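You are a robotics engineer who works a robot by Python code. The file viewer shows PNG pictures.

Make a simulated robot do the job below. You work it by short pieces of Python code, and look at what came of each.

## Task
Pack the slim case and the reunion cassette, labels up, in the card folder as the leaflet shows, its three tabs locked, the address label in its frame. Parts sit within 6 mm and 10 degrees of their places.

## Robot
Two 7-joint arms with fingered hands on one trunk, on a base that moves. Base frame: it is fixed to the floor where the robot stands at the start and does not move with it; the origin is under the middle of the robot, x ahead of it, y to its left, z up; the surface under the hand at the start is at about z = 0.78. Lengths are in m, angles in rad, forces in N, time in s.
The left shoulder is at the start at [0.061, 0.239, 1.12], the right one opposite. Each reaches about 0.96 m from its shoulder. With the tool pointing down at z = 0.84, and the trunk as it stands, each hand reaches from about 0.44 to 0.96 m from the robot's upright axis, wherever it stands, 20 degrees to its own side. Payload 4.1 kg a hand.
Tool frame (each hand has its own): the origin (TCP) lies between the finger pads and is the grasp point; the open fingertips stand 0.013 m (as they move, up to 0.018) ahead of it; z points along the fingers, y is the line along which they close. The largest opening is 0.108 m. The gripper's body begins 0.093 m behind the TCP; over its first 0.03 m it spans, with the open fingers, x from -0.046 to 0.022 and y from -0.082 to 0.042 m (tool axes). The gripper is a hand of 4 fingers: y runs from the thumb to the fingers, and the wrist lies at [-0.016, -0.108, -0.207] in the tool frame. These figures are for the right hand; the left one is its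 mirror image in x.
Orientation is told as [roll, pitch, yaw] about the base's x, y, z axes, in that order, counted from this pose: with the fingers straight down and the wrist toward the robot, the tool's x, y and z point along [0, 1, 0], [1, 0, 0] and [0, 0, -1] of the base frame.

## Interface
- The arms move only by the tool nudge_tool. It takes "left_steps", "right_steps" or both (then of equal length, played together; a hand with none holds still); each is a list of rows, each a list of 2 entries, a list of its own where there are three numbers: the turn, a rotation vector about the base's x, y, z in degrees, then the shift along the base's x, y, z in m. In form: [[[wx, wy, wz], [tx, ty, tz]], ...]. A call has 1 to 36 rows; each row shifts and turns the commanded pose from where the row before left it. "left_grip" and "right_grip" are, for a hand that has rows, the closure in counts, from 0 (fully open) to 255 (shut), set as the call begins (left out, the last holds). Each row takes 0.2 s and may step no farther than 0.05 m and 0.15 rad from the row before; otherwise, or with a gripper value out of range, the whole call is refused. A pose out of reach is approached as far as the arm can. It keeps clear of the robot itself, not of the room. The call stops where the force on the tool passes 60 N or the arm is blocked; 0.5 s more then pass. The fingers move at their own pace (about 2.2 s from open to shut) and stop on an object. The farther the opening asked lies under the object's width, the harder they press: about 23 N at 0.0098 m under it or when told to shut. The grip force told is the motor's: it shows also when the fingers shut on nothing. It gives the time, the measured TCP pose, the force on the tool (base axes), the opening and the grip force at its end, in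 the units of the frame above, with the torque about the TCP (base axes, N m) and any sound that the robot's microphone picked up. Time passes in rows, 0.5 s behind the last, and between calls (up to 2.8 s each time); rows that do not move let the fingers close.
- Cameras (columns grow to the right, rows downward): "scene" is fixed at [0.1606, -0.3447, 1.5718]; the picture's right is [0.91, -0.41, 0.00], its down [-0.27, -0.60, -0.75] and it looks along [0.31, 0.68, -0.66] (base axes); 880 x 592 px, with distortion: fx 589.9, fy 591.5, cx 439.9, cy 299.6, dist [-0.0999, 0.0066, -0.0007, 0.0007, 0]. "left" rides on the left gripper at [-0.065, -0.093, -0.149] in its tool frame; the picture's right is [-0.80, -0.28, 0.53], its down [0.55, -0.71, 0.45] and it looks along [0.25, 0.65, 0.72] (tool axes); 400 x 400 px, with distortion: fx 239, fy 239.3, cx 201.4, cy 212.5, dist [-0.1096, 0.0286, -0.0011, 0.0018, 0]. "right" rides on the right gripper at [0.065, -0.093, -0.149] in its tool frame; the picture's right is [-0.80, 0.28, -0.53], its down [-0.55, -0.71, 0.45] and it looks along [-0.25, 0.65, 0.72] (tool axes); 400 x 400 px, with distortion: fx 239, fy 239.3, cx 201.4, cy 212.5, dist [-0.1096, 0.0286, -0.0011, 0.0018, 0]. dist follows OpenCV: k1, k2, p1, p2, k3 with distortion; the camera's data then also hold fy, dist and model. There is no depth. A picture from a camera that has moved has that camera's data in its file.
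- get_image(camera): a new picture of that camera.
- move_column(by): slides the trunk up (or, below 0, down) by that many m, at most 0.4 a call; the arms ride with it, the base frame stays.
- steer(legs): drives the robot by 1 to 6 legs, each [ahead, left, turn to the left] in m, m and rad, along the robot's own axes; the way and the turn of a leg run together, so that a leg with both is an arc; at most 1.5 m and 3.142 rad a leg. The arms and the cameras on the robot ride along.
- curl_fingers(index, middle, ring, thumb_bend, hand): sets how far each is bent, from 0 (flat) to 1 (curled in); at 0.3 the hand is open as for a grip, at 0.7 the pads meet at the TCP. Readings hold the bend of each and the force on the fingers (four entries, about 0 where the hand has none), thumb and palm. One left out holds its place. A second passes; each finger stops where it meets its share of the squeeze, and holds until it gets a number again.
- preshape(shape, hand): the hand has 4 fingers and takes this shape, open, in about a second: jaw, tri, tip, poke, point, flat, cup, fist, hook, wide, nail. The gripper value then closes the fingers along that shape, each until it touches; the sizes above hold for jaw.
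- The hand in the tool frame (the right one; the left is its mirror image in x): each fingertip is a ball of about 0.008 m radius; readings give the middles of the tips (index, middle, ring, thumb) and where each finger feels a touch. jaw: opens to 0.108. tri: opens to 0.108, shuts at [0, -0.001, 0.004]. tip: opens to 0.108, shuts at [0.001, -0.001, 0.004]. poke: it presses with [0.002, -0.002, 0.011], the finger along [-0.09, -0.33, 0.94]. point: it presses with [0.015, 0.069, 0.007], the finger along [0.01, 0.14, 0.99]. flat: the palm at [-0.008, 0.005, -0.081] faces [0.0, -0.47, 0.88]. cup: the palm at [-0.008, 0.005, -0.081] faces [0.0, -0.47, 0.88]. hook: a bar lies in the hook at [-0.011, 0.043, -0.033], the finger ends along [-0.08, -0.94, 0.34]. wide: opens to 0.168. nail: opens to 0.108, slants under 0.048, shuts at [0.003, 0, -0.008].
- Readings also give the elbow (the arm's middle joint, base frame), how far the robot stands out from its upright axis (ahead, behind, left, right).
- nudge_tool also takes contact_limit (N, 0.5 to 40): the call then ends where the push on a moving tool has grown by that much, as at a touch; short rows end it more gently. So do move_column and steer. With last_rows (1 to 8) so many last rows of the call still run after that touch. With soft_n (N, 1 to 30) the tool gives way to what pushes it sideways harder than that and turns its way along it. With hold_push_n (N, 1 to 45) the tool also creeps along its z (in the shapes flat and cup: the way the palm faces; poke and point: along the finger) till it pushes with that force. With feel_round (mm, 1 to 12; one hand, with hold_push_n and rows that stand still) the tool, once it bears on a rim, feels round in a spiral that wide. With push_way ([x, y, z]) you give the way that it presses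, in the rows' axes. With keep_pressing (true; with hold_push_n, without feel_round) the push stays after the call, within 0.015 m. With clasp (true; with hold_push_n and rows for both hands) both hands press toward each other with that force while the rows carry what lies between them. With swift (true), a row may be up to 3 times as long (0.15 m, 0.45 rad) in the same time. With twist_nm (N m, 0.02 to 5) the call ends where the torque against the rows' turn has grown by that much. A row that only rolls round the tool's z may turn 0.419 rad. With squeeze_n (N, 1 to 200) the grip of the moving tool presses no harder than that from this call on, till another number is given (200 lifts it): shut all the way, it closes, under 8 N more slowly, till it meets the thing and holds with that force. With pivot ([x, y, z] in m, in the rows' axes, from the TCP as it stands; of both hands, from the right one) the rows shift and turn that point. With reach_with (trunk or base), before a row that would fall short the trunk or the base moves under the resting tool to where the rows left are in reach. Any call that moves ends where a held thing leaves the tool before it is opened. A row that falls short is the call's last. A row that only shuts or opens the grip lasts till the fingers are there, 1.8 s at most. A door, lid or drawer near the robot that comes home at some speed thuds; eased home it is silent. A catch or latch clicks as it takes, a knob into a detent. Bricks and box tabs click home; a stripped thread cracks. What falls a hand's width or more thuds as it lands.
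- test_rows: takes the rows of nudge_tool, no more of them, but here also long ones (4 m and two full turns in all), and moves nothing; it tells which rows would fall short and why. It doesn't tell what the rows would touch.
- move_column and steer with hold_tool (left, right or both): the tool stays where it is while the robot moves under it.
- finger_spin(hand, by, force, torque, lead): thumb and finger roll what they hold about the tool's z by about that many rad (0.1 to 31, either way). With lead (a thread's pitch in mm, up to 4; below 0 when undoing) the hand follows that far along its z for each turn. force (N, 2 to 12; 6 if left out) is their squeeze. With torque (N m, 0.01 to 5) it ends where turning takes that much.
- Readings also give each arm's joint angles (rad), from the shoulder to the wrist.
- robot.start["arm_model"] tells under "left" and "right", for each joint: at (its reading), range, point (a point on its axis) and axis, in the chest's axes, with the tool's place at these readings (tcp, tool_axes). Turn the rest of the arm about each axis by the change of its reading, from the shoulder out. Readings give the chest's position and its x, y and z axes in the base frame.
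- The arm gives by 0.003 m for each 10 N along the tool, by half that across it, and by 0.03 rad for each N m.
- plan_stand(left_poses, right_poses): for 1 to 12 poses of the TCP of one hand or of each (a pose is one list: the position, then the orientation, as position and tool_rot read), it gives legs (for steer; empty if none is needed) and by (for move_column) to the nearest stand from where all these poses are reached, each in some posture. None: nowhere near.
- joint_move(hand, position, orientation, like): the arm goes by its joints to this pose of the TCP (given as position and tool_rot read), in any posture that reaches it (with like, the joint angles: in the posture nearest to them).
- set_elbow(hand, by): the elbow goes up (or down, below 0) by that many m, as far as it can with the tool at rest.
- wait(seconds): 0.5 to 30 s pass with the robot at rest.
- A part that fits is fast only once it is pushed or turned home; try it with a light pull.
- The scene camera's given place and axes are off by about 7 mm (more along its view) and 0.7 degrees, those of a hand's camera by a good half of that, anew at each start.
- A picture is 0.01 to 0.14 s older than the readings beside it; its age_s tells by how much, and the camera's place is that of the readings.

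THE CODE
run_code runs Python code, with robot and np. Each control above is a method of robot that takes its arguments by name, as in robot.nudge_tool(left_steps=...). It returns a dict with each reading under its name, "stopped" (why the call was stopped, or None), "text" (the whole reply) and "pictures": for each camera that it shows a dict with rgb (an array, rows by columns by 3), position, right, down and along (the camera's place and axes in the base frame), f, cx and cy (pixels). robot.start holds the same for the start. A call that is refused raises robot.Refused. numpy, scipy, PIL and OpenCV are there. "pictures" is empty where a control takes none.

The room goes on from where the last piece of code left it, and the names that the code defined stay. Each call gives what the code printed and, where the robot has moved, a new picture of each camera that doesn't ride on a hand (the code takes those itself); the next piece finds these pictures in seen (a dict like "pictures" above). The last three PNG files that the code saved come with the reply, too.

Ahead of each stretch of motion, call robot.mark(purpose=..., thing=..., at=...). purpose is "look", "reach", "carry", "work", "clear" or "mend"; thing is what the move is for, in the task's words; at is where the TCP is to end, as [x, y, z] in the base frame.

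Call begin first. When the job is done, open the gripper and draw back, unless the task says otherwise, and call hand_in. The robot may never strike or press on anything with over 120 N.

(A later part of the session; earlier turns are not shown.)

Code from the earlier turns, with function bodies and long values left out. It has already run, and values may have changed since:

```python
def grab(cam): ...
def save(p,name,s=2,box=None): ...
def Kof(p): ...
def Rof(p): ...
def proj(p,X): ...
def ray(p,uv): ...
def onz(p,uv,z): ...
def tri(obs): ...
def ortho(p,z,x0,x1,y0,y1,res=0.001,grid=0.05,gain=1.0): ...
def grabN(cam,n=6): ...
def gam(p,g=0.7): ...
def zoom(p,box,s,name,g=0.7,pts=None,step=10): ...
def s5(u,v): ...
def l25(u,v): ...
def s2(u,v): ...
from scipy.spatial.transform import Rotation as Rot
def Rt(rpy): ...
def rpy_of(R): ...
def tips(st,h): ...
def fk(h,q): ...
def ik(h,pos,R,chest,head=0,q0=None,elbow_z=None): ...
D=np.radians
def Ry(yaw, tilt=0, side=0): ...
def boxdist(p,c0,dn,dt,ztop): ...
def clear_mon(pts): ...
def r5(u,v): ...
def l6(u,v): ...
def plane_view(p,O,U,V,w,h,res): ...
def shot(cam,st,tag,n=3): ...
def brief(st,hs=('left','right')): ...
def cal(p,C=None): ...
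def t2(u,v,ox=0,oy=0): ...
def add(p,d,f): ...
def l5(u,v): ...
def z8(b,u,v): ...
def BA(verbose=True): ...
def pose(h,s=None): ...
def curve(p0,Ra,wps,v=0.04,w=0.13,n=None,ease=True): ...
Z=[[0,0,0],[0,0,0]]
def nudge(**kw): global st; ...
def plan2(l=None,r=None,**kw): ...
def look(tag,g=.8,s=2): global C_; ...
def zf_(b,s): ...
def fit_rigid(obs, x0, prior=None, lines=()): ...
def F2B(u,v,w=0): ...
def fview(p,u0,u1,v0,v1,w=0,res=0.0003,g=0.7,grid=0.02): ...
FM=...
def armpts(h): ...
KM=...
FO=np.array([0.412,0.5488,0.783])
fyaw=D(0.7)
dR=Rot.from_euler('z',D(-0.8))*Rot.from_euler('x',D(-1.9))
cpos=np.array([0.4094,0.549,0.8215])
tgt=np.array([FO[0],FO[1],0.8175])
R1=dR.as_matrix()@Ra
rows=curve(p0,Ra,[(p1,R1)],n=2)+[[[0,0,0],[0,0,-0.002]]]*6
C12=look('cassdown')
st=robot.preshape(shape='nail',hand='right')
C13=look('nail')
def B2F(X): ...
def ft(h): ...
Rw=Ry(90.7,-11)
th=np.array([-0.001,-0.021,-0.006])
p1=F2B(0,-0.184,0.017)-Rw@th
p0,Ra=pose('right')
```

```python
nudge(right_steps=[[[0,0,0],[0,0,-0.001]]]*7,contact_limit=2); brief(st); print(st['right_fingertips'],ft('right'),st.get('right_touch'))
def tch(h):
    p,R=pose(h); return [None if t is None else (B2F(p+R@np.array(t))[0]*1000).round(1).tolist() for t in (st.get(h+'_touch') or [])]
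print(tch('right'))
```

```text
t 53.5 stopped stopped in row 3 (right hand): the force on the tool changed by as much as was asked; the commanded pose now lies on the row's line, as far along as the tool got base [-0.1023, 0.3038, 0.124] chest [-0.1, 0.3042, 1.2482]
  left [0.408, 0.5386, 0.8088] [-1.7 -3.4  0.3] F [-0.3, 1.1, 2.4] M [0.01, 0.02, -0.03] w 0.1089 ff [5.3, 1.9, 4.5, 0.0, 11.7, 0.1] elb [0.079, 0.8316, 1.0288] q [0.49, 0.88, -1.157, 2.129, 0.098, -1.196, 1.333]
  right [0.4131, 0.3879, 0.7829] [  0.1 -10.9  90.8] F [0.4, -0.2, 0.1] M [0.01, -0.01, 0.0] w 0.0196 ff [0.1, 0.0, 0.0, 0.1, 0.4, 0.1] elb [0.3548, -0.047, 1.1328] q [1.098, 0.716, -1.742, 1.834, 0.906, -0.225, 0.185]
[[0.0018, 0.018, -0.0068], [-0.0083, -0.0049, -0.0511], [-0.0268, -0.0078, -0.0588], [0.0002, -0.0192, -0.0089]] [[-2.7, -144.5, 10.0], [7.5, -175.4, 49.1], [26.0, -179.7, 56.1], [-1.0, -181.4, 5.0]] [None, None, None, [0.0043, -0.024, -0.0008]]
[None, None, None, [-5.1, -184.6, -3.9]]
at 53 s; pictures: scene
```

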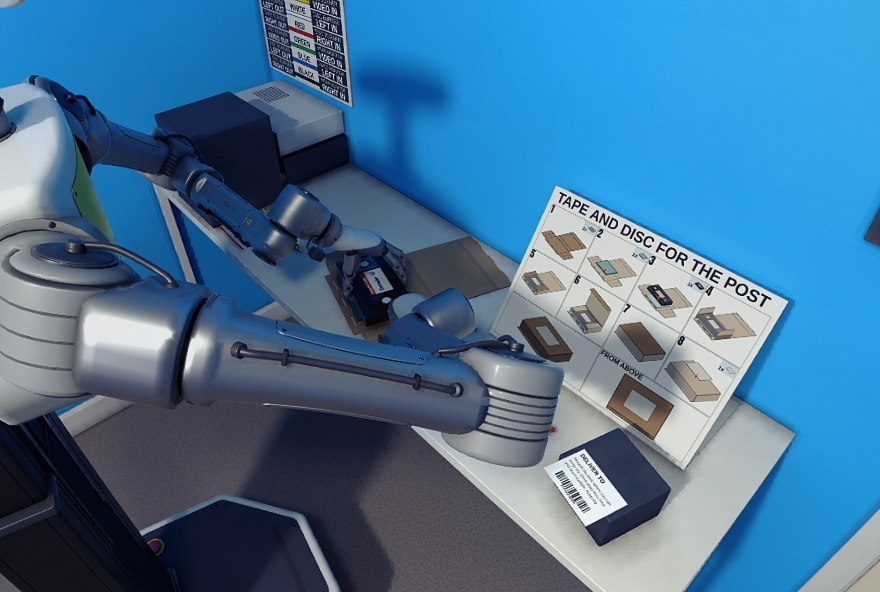

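```python
C15=look('nailtouch')
p=cal(C15['right'])
zoom(C15['right'],(150,220,260,345),10,'a.png',g=.6,pts=proj(p,np.r_[tips(st,'right'),[F2B(*(np.array(tch('right')[3])/1000))]]))
zoom(C15['left'],(310,100,400,200),10,'b.png',g=.6,pts=proj(cal(C15['left']),np.r_[tips(st,'right')]))
```

```text
at 53 s; pictures: hands.png, a.png, b.png
```

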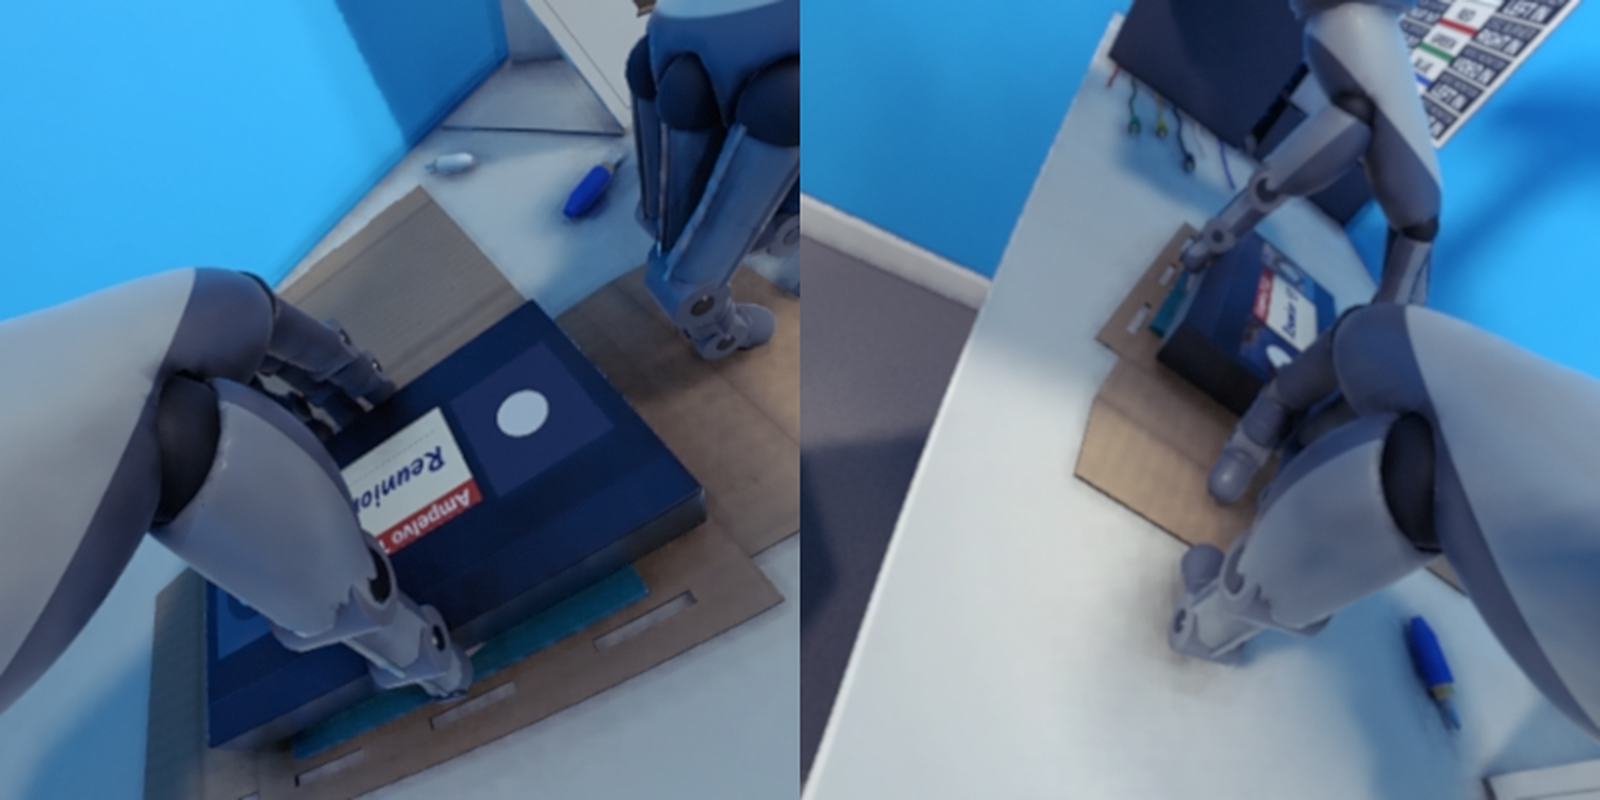

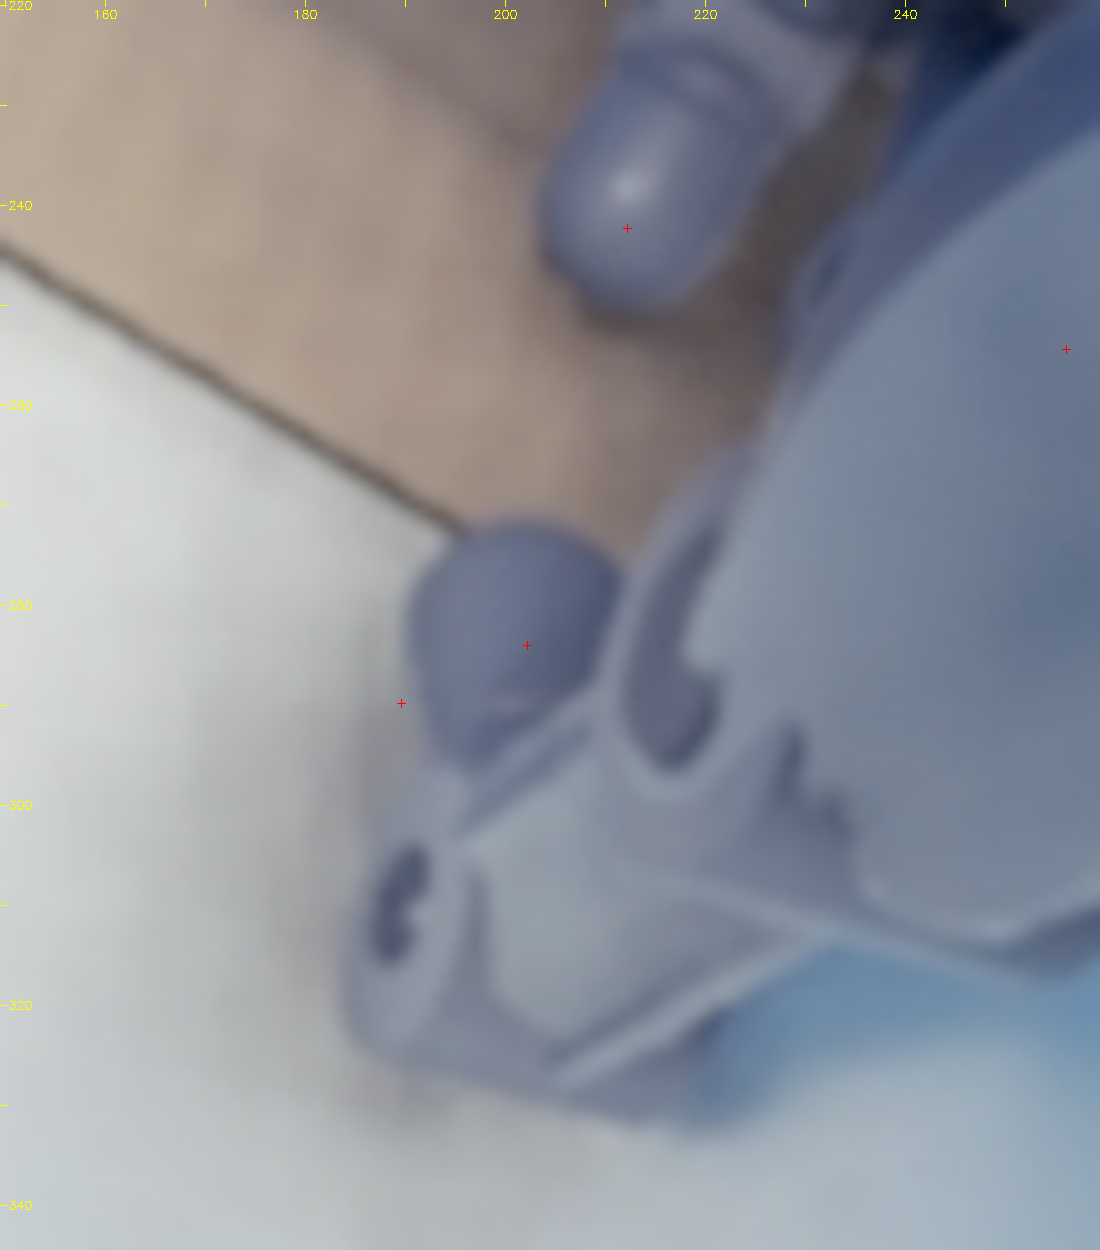

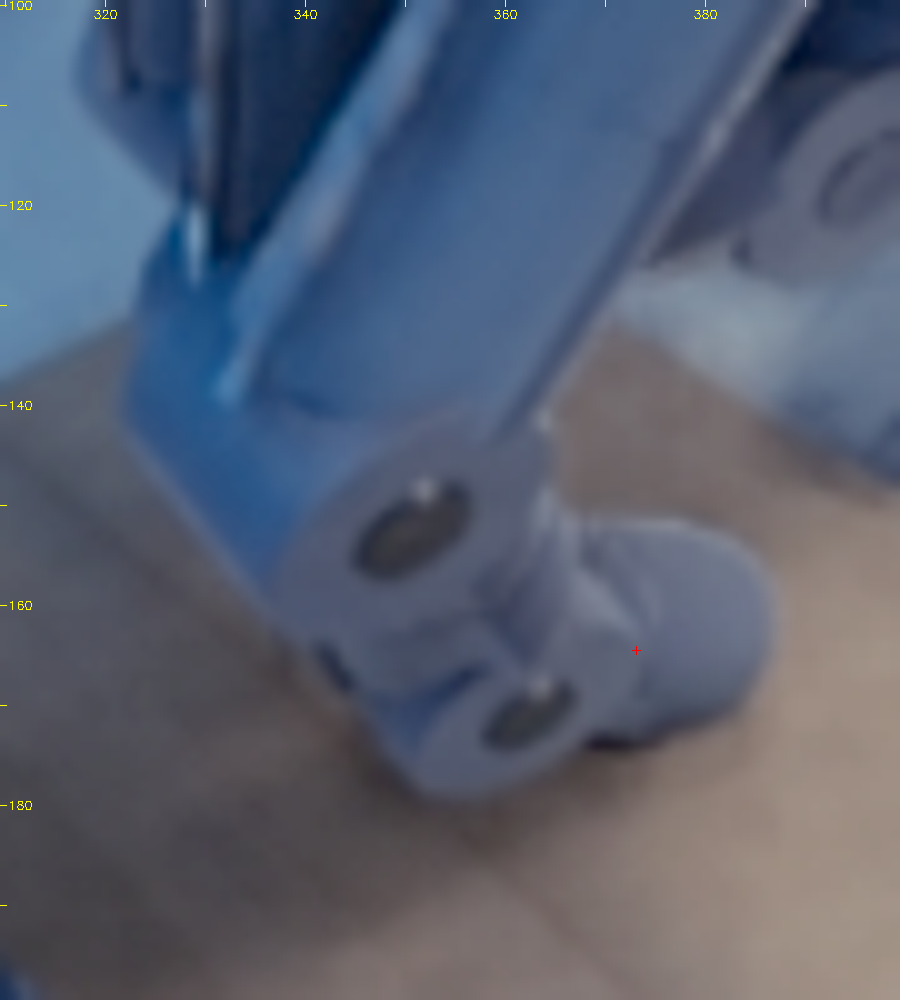

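```python
def intool(p,uv,h,xt,s=None):
    P_,R_=pose(h,s); o=(p['position']-P_)@R_; d=ray(p,uv)[0]@R_
    return o+d*(xt-o[0])/d[0]
for xt in [0.008,0.010,0.012]:
    print(xt,'thumb IP',intool(cal(C15['right']),(189.5,310),'right',xt).round(4),'thumb MP',intool(cal(C15['right']),(216.5,285),'right',xt+.002).round(4),'idx DIP',intool(cal(C15['left']),(362.5,171),'right',xt).round(4),'PIP',intool(cal(C15['left']),(351,153),'right',xt+.001).round(4))
print('thumb ball',intool(cal(C15['right']),(201.5,282),'right',0.0002),'idx ball',intool(cal(C15['left']),(377,162),'right',0.0018), (tri([(cal(C15['left']),(376.5,162)),(cal(C15['right']),(212,241.5))])[0]-pose('right')[0])@pose('right')[1])
```

```text
0.008 thumb IP [ 0.008  -0.0435 -0.0188] thumb MP [ 0.01   -0.0341 -0.0454] idx DIP [ 0.008   0.0325 -0.014 ] PIP [ 0.009   0.0441 -0.0363]
0.01 thumb IP [ 0.01   -0.0451 -0.023 ] thumb MP [ 0.012  -0.036  -0.0489] idx DIP [ 0.01    0.0345 -0.0168] PIP [ 0.011   0.0459 -0.0386]
0.012 thumb IP [ 0.012  -0.0466 -0.0272] thumb MP [ 0.014  -0.0379 -0.0524] idx DIP [ 0.012   0.0365 -0.0195] PIP [ 0.013   0.0477 -0.0409]
thumb ball [ 0.0002     -0.01703063 -0.00675101] idx ball [ 0.0018      0.01505904 -0.00744336] [ 0.00319205  0.01682864 -0.00924078]
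at 53 s; pictures: none, as the robot has not moved
```

```python
robot.mark(purpose='work',thing='right wing of the card folder',at=st['right_position'])
p0,Ra=pose('right'); T=tips(st,'right')[3]
R1=Ry(90.7,-3.5); dR=R1@Ra.T
p1=T+[0,0.002,0.001]+dR@(p0-T)
nudge(right_steps=curve(p0,Ra,[(p1,R1)],n=2)+[Z]*3,hold_push_n=3,push_way=[0,0,-1]); brief(st); print(st['right_fingertips'],ft('right'),tch('right'))
```

```text
t 55.0 stopped None base [-0.1023, 0.3038, 0.124] chest [-0.1004, 0.3045, 1.2493]
  left [0.408, 0.5385, 0.8087] [-1.7 -3.4  0.3] F [-0.7, 0.1, 3.9] M [0.04, -0.02, 0.01] w 0.1092 ff [5.3, 1.9, 4.0, 0.0, 12.0, 0.1] elb [0.081, 0.8309, 1.0268] q [0.492, 0.878, -1.157, 2.128, 0.099, -1.197, 1.333]
  right [0.4128, 0.3893, 0.783] [ 0.2 -3.8 90.9] F [-1.4, -1.7, 2.7] M [0.0, 0.0, 0.0] w 0.0208 ff [2.8, 0.0, 0.0, 0.0, 0.1, 0.0] elb [0.3669, -0.0286, 1.1497] q [1.162, 0.674, -1.77, 1.836, 0.935, -0.349, 0.23]
[[0.0029, 0.0179, -0.0079], [-0.0083, -0.0049, -0.0511], [-0.0268, -0.0078, -0.0588], [0.0002, -0.0192, -0.0089]] [[-4.1, -142.2, 9.1], [7.4, -167.7, 50.6], [25.9, -171.1, 58.1], [-1.3, -179.2, 7.6]] [[-7.2, -144.9, -0.3], None, None, None]
at 55 s; pictures: scene
```

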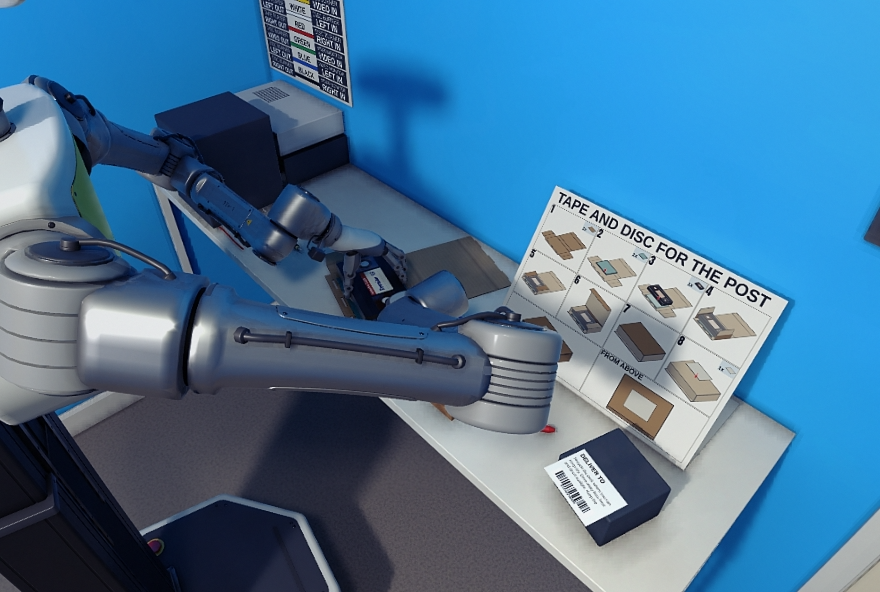

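```python
p0,Ra=pose('right'); T=tips(st,'right')[0]
R1=Ry(90.7,-8.5); dR=R1@Ra.T
p1=T+[0,0,0.0005]+dR@(p0-T)
ev=F2B(0,1)-FO; eu=F2B(1,0)-FO; ez=np.array([0,0,1.])
nudge(right_steps=curve(p0,Ra,[(p1,R1)],n=2)+[Z]*2,hold_push_n=2,push_way=[0,0,-1]); brief(st,['right']); print(st['right_fingertips'],ft('right'),tch('right'))
```

```text
t 56.3 stopped None base [-0.1023, 0.3038, 0.124] chest [-0.1003, 0.3046, 1.2493]
  right [0.4131, 0.3893, 0.783] [-0.3 -7.8 90.6] F [-0.8, -0.1, 2.0] M [0.02, -0.01, -0.01] w 0.0218 ff [0.8, 0.0, 0.0, 0.0, 1.2, 0.0] elb [0.3549, -0.0432, 1.1381] q [1.108, 0.698, -1.738, 1.834, 0.892, -0.29, 0.215]
[[0.0016, 0.0198, -0.0071], [-0.0083, -0.0049, -0.0511], [-0.0268, -0.0078, -0.0588], [0.0002, -0.0192, -0.0089]] [[-2.5, -140.8, 9.7], [7.2, -171.3, 50.0], [25.6, -175.2, 57.3], [-1.1, -179.7, 6.2]] [[-5.2, -142.3, 0.2], None, None, [-5.0, -178.3, -1.4]]
at 56 s; pictures: scene
```

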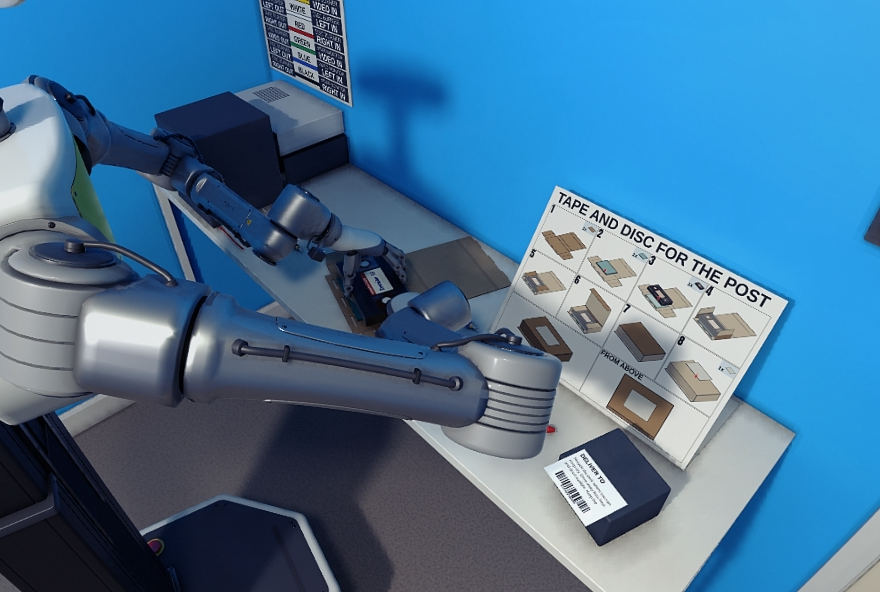

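```python
nudge(right_steps=[[[0,0,0],(ev*0.002).tolist()]]*4+[Z]*2,hold_push_n=2.5,push_way=[0,0,-1]); brief(st); print(st['right_mean force'],st['right_fingertips'],ft('right'),tch('right'))
C16=look('wedge')
zoom(C16['right'],(120,150,280,345),6,'a.png',g=.6,pts=proj(cal(C16['right']),[F2B(*FM[k]) for k in FM]))
```

```text
t 58.0 stopped None base [-0.1023, 0.3038, 0.124] chest [-0.1004, 0.304, 1.2493]
  left [0.407, 0.5389, 0.8091] [-1.8 -3.4  0.5] F [1.1, 1.0, 3.3] M [0.05, -0.11, 0.04] w 0.1089 ff [5.7, 2.1, 4.1, 0.0, 11.8, 0.0] elb [0.081, 0.8309, 1.0268] q [0.492, 0.878, -1.157, 2.126, 0.099, -1.197, 1.333]
  right [0.4126, 0.3959, 0.7825] [-0.5 -8.1 90.4] F [0.3, -3.5, 4.8] M [-0.07, 0.02, 0.01] w 0.0208 ff [0.1, 0.0, 0.1, 0.0, 8.0, 0.1] elb [0.3535, -0.0339, 1.133] q [1.105, 0.684, -1.726, 1.827, 0.885, -0.3, 0.223]
[-0.78, -4.85, 3.58] [[0.002, 0.0184, -0.007], [-0.0083, -0.0049, -0.0511], [-0.0268, -0.0078, -0.0588], [0.0006, -0.0202, -0.0075]] [[-3.2, -135.7, 9.0], [6.6, -165.0, 49.5], [25.0, -169.1, 56.8], [-2.0, -173.9, 4.1]] [None, None, None, [-2.4, -167.4, -2.8]]
at 58 s; pictures: scene, hands.png, a.png
```

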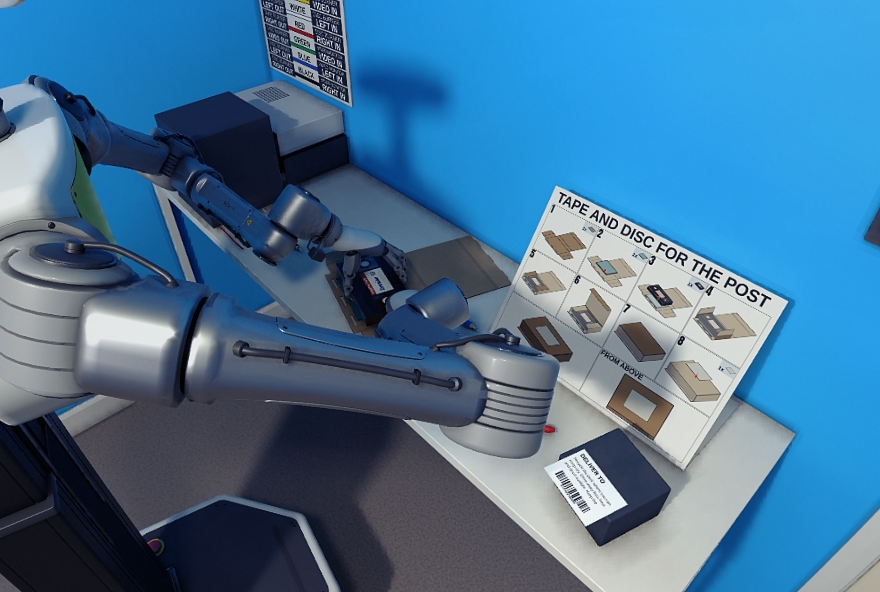

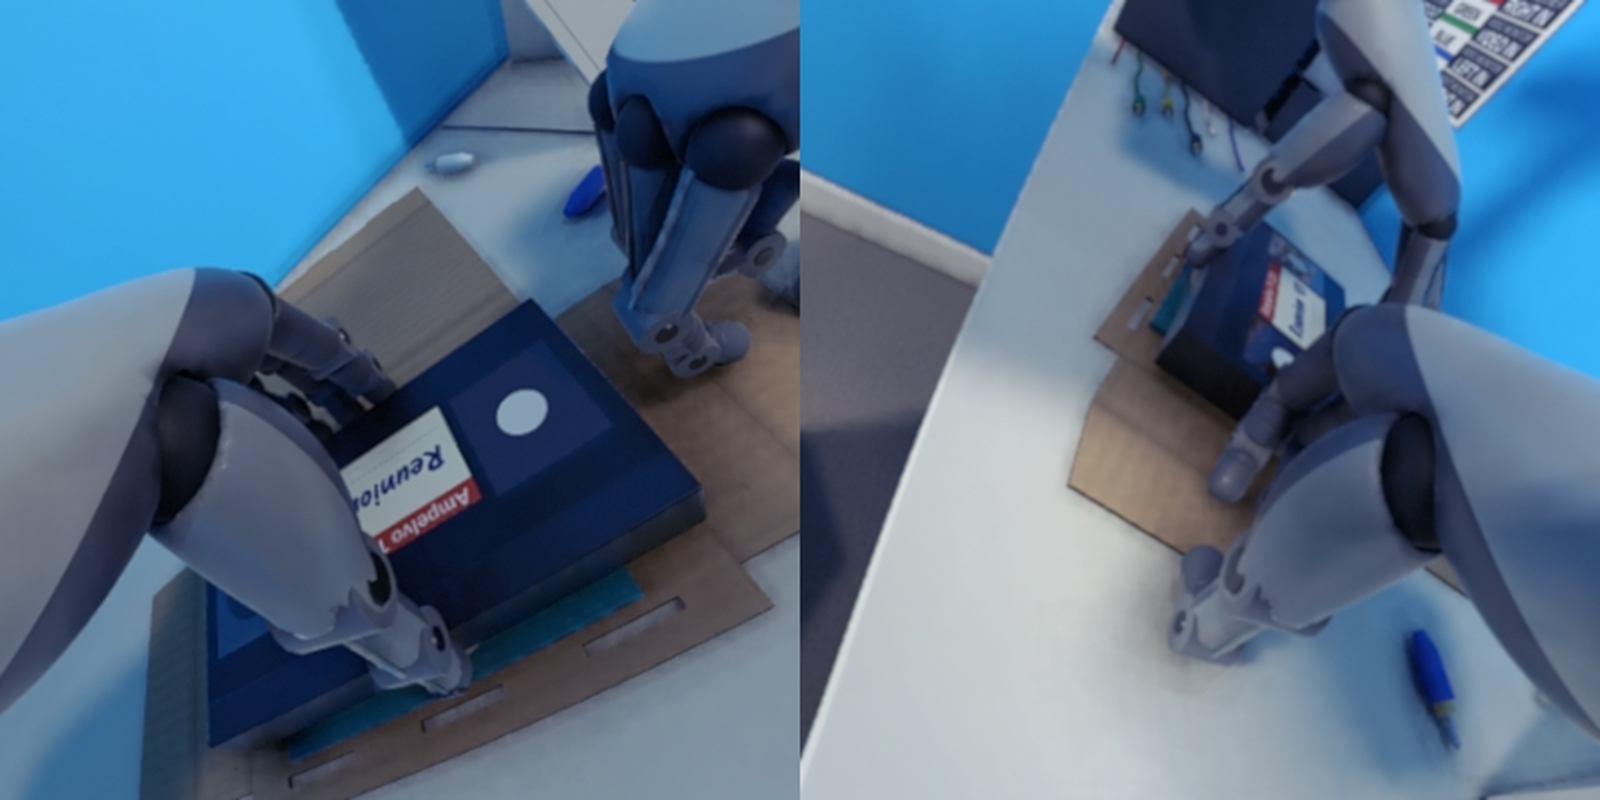

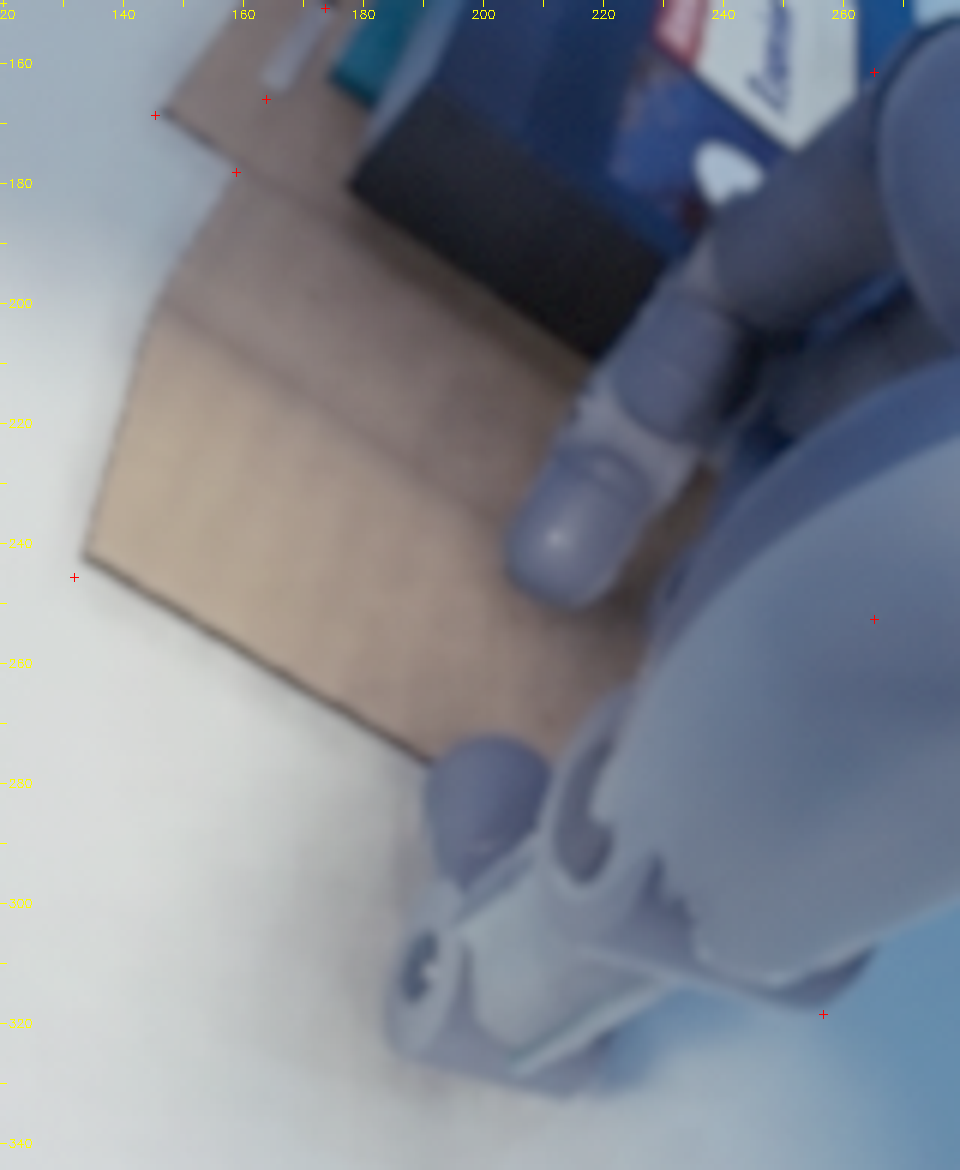

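```python
rows=[[[0,0,0],(ev*a+ez*b).tolist()] for a,b in [(0.0002,0.002),(0.0003,0.003),(0.0005,0.003),(0.0008,0.004)]]
nudge(right_steps=rows+[Z]*2); brief(st); print(st['right_mean force'],st['right_fingertips'],ft('right'),tch('right'))
C17=look('lift1')
zoom(C17['right'],(120,150,280,345),6,'a.png',g=.6,pts=proj(cal(C17['right']),[F2B(*FM[k]) for k in FM]))
```

```text
t 59.7 stopped None base [-0.1023, 0.3038, 0.124] chest [-0.0996, 0.3062, 1.2488]
  left [0.4074, 0.5401, 0.8087] [-1.8 -3.5  0.4] F [2.1, 1.1, 2.3] M [-0.04, -0.06, 0.02] w 0.1085 ff [5.8, 2.5, 4.6, 0.0, 12.4, 0.1] elb [0.0838, 0.8323, 1.0271] q [0.49, 0.88, -1.155, 2.129, 0.098, -1.196, 1.333]
  right [0.4129, 0.3968, 0.7918] [-0.3 -8.2 90.5] F [-0.1, -2.2, -0.9] M [0.03, 0.02, 0.0] w 0.0217 ff [0.0, 0.1, 0.1, 0.1, 2.1, 0.0] elb [0.3607, -0.0393, 1.1393] q [1.117, 0.691, -1.719, 1.847, 0.888, -0.311, 0.232]
[-0.02, -2.8, -0.51] [[0.002, 0.0184, -0.007], [-0.0083, -0.0049, -0.0511], [-0.0268, -0.0078, -0.0588], [0.0006, -0.0178, -0.0091]] [[-2.9, -134.8, 18.3], [7.0, -164.2, 58.7], [25.5, -168.2, 66.0], [-1.7, -170.9, 15.3]] [None, None, None, [3.2, -165.0, 8.0]]
at 60 s; pictures: scene, hands.png, a.png
```

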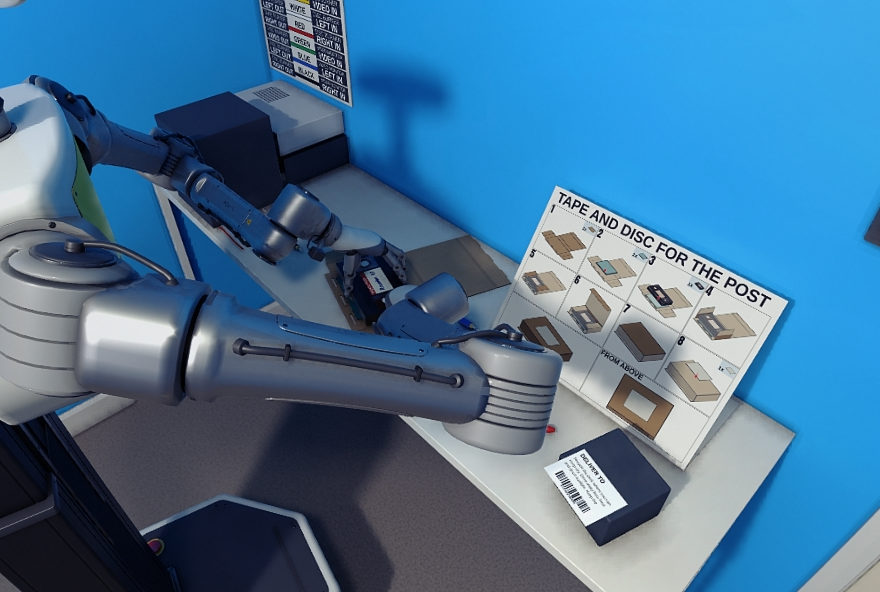

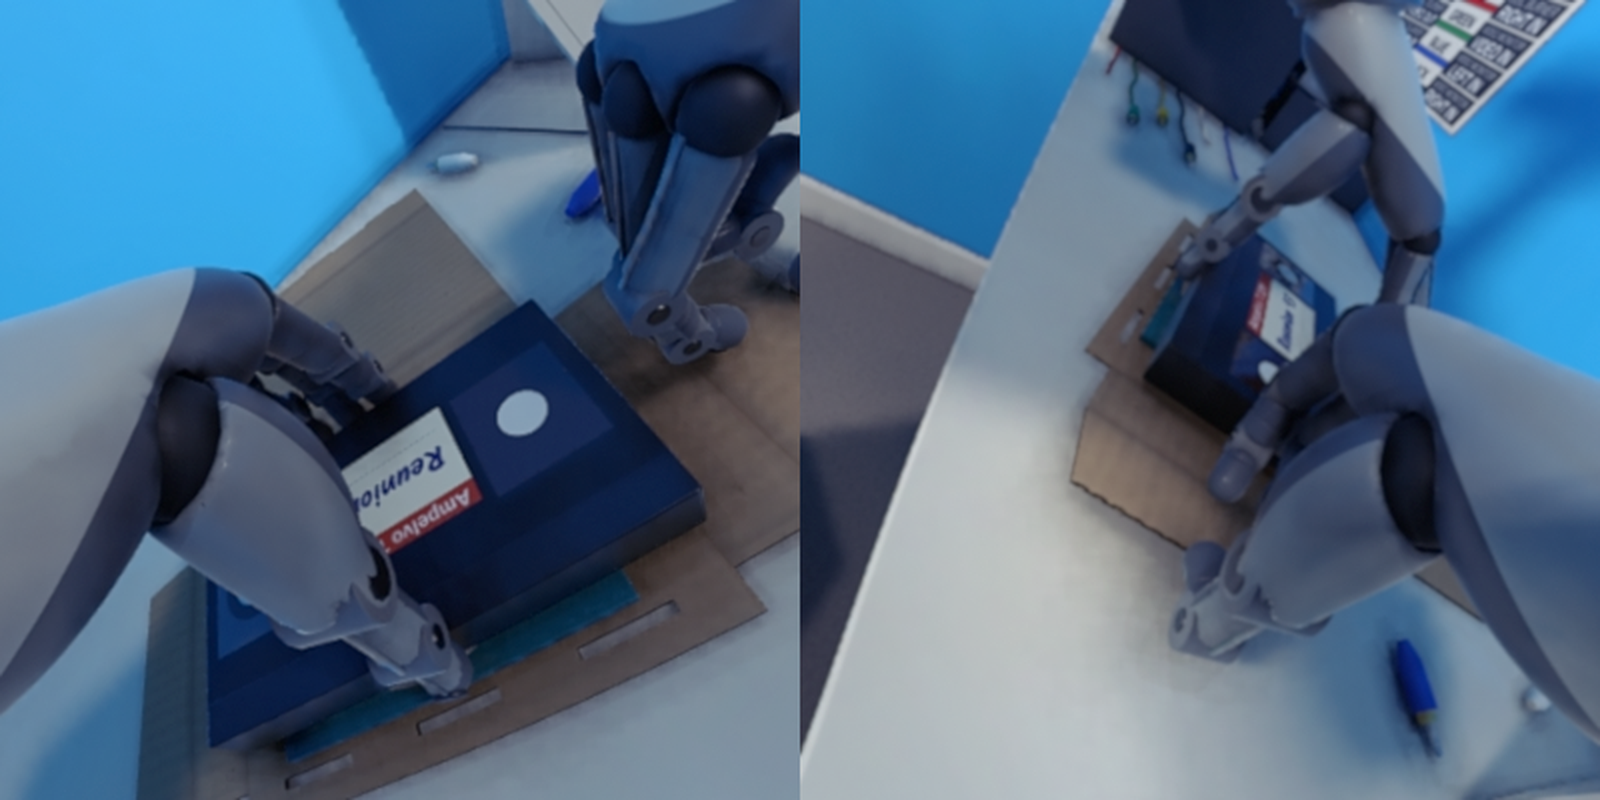

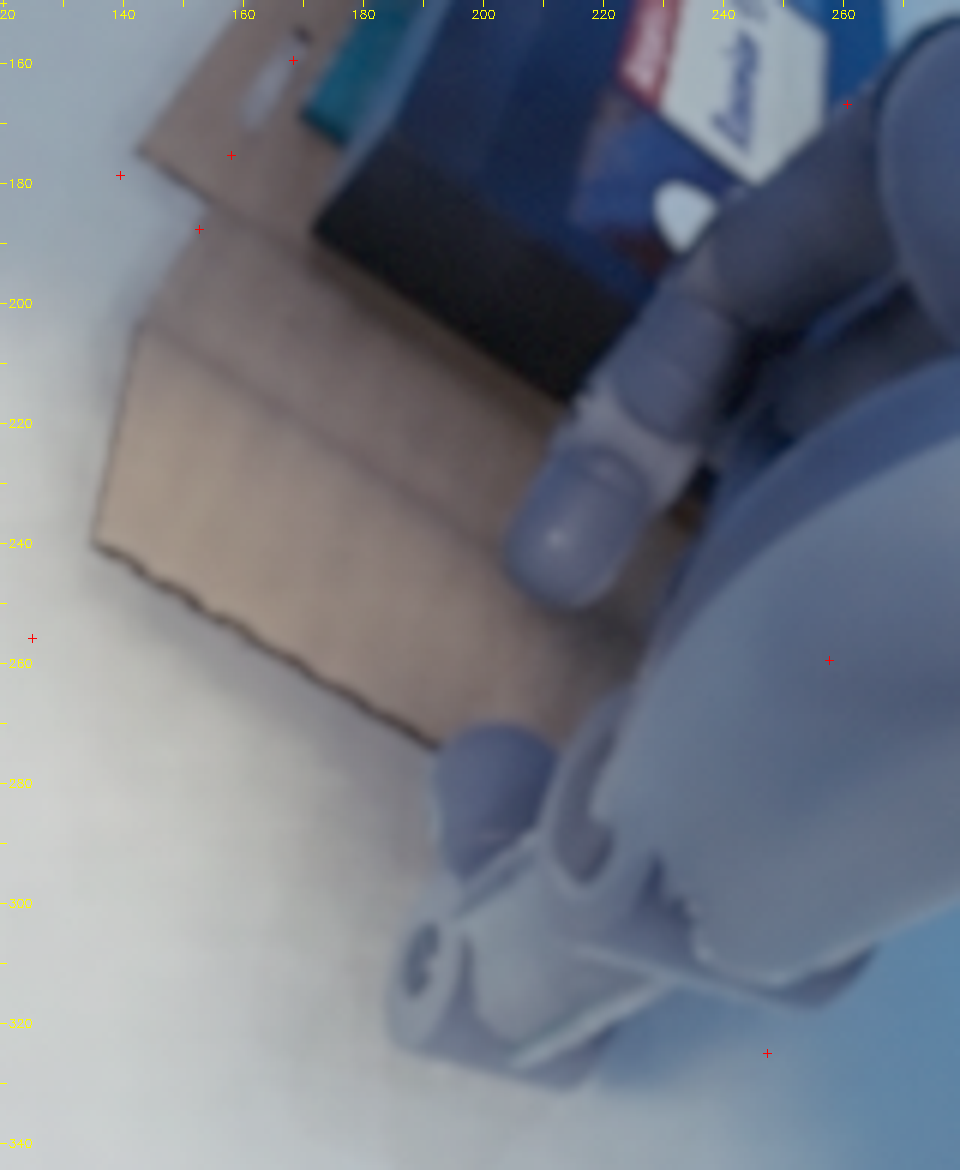

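```python
nudge(left_steps=[Z]*3,hold_push_n=8,keep_pressing=True); brief(st); print(tch('right'))
def arc_rows(r,a0,a1,n,sgn=1):
    a=D(np.linspace(a0,a1,n+1)); v=-sgn*r*np.cos(a); z=r*np.sin(a)
    return [[[0,0,0],(ev*(v[i+1]-v[i])+ez*(z[i+1]-z[i])).tolist()] for i in range(n)]
nudge(right_steps=arc_rows(0.0745,7,38,8),hold_push_n=2,push_way=(ev*np.cos(D(22))-ez*np.sin(D(22))).tolist()); brief(st); print(st['right_fingertips'],ft('right'),tch('right'))
C18=look('lift2')
zoom(C18['right'],(100,150,280,345),6,'a.png',g=.6,pts=proj(cal(C18['right']),[F2B(*FM[k]) for k in FM]))
```

```text
t 60.8 stopped None base [-0.1023, 0.3038, 0.124] chest [-0.0999, 0.3062, 1.2488]
  left [0.4073, 0.5405, 0.8084] [-1.7 -3.5  0.3] F [-0.1, 1.9, 6.3] M [0.0, -0.06, 0.01] w 0.1084 ff [5.5, 2.4, 4.6, 0.1, 11.6, 0.0] elb [0.0813, 0.8332, 1.0269] q [0.489, 0.878, -1.155, 2.126, 0.094, -1.194, 1.333]
  right [0.4126, 0.398, 0.7931] [-0.5 -8.2 90.5] F [-0.4, -1.7, 0.5] M [-0.02, 0.04, -0.03] w 0.0213 ff [0.1, 0.0, 0.0, 0.1, 2.0, 0.1] elb [0.3607, -0.0393, 1.1393] q [1.119, 0.691, -1.719, 1.848, 0.888, -0.311, 0.232]
[None, None, None, [3.6, -164.2, 9.1]]
t 62.9 stopped None base [-0.1023, 0.3038, 0.124] chest [-0.1001, 0.3065, 1.2488]
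  left [0.4075, 0.5403, 0.8081] [-1.7 -3.7  0.3] F [0.5, 0.3, 6.6] M [0.02, -0.07, 0.05] w 0.1085 ff [5.1, 2.1, 4.0, 0.1, 10.8, 0.0] elb [0.081, 0.8305, 1.0283] q [0.487, 0.876, -1.155, 2.124, 0.089, -1.192, 1.333]
  right [0.4128, 0.4194, 0.8301] [-0.5 -8.2 90.5] F [0.1, -0.3, -0.1] M [0.04, -0.02, 0.0] w 0.0213 ff [0.1, 0.0, 0.0, 0.0, 0.0, 0.0] elb [0.3666, -0.0308, 1.1569] q [1.173, 0.686, -1.689, 1.894, 0.911, -0.365, 0.276]
[[0.002, 0.0184, -0.007], [-0.0083, -0.0049, -0.0511], [-0.0268, -0.0078, -0.0588], [0.0011, -0.0183, -0.0091]] [[-2.8, -112.2, 56.6], [7.1, -141.6, 97.0], [25.5, -145.6, 104.4], [-2.0, -148.8, 53.5]] []
at 63 s; pictures: scene, hands.png, a.png
```

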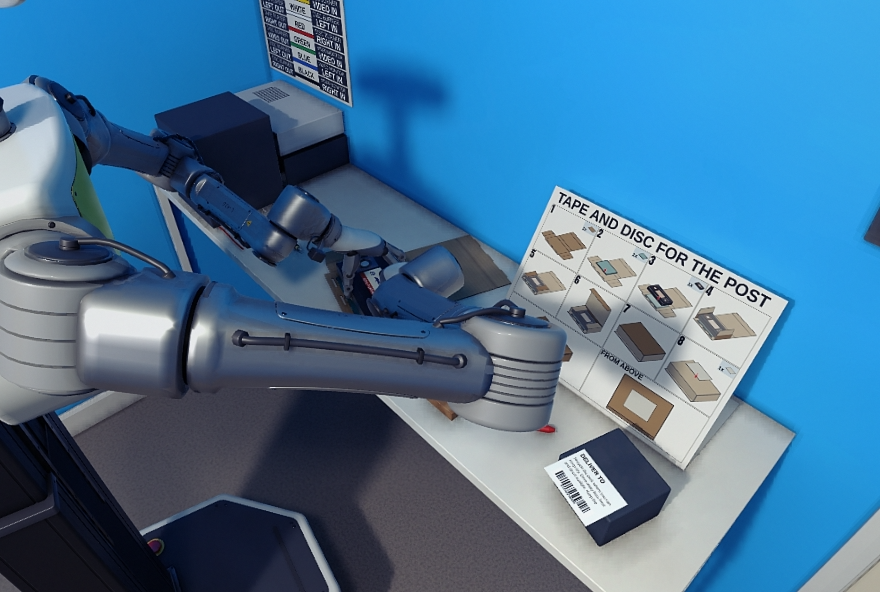

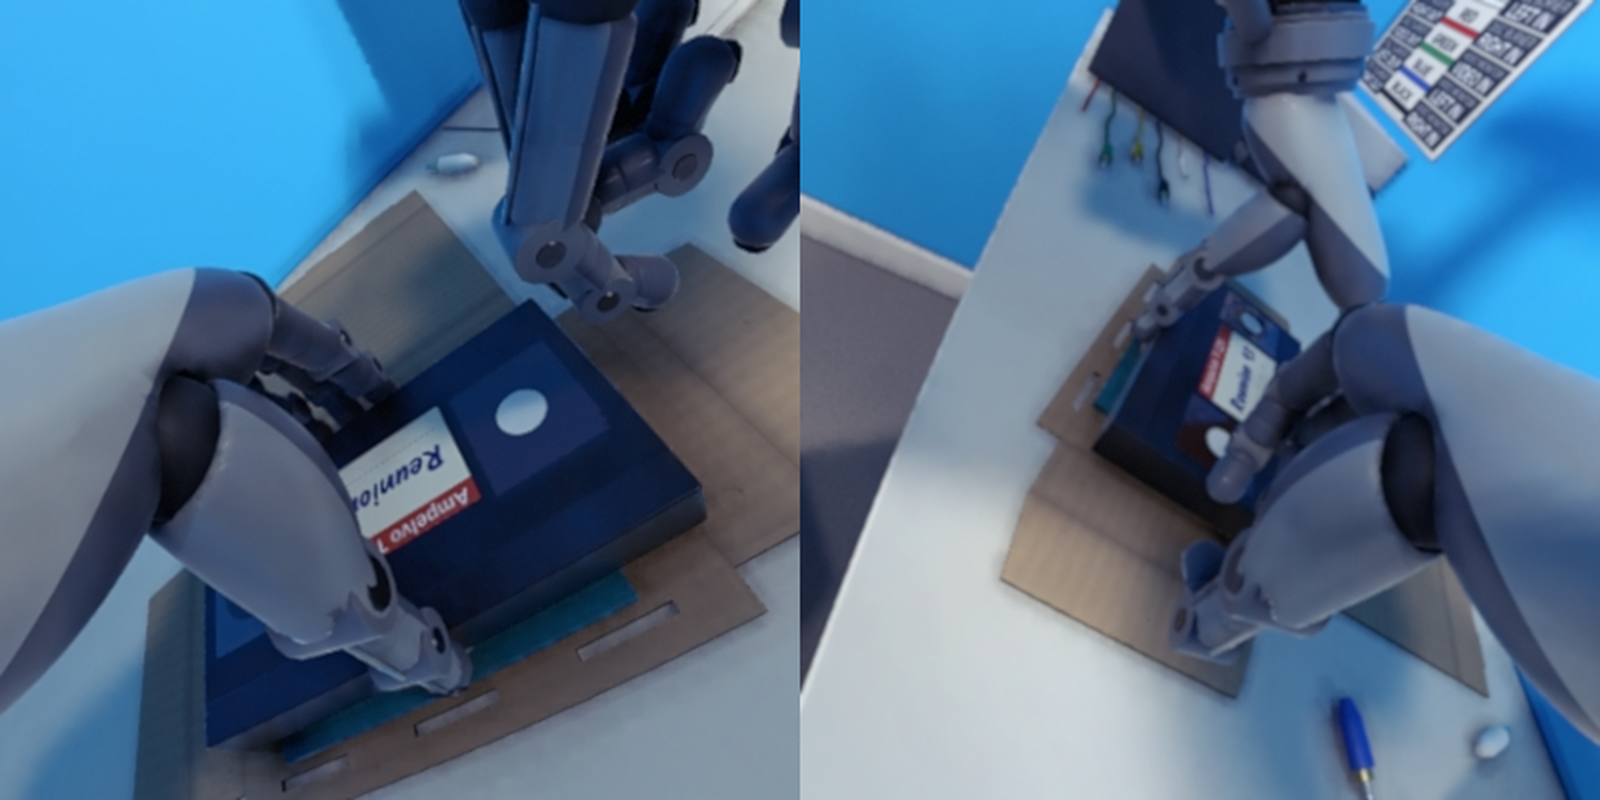

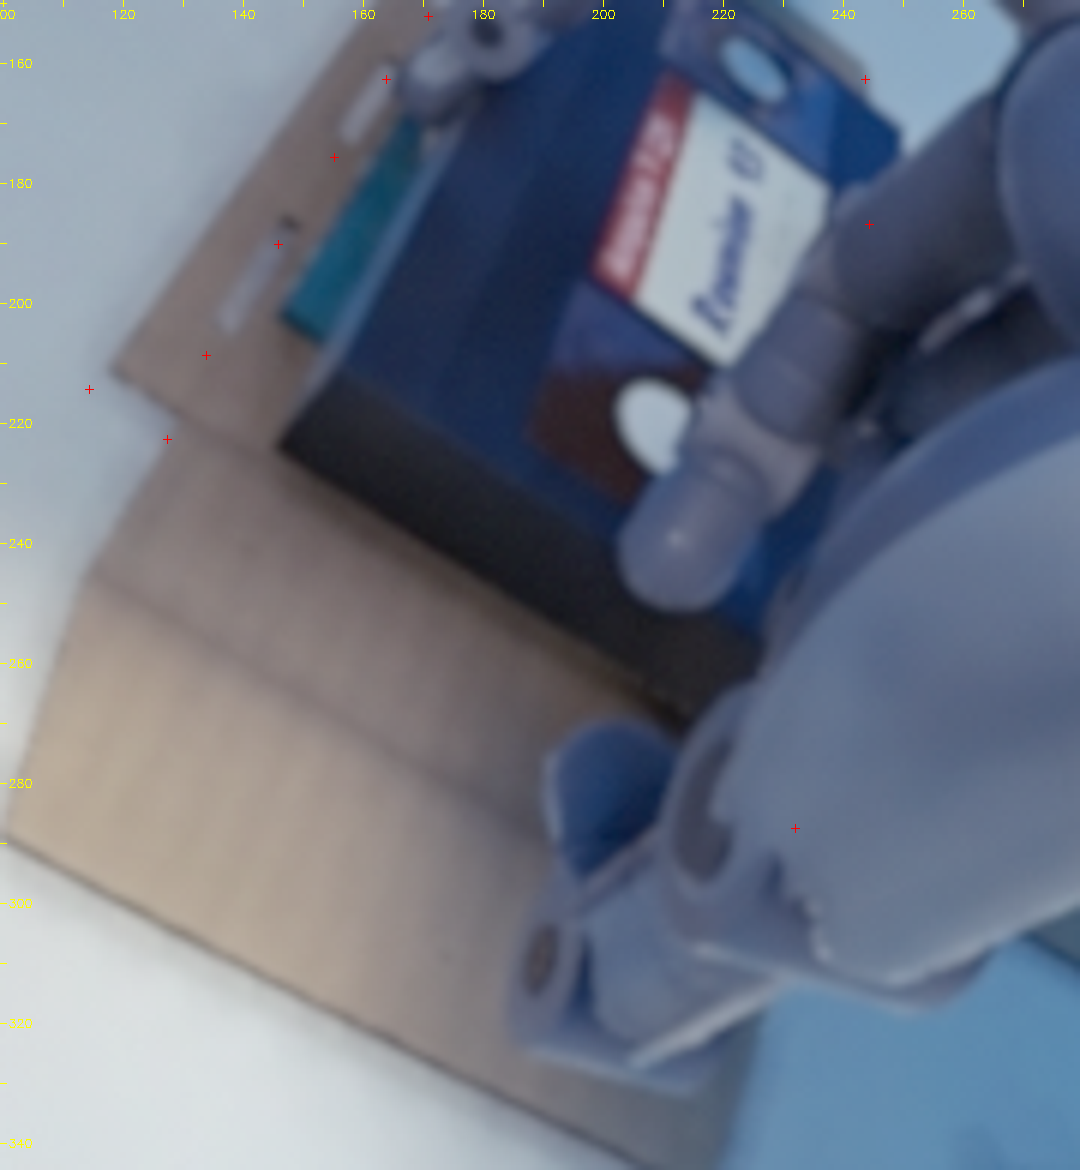

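```python
zoom(C18['left'],(50,50,400,400),3.5,'a.png',g=.6)
zoom(C18['right'],(80,120,400,400),4,'b.png',g=.6)
```

```text
at 63 s; pictures: a.png, b.png
```

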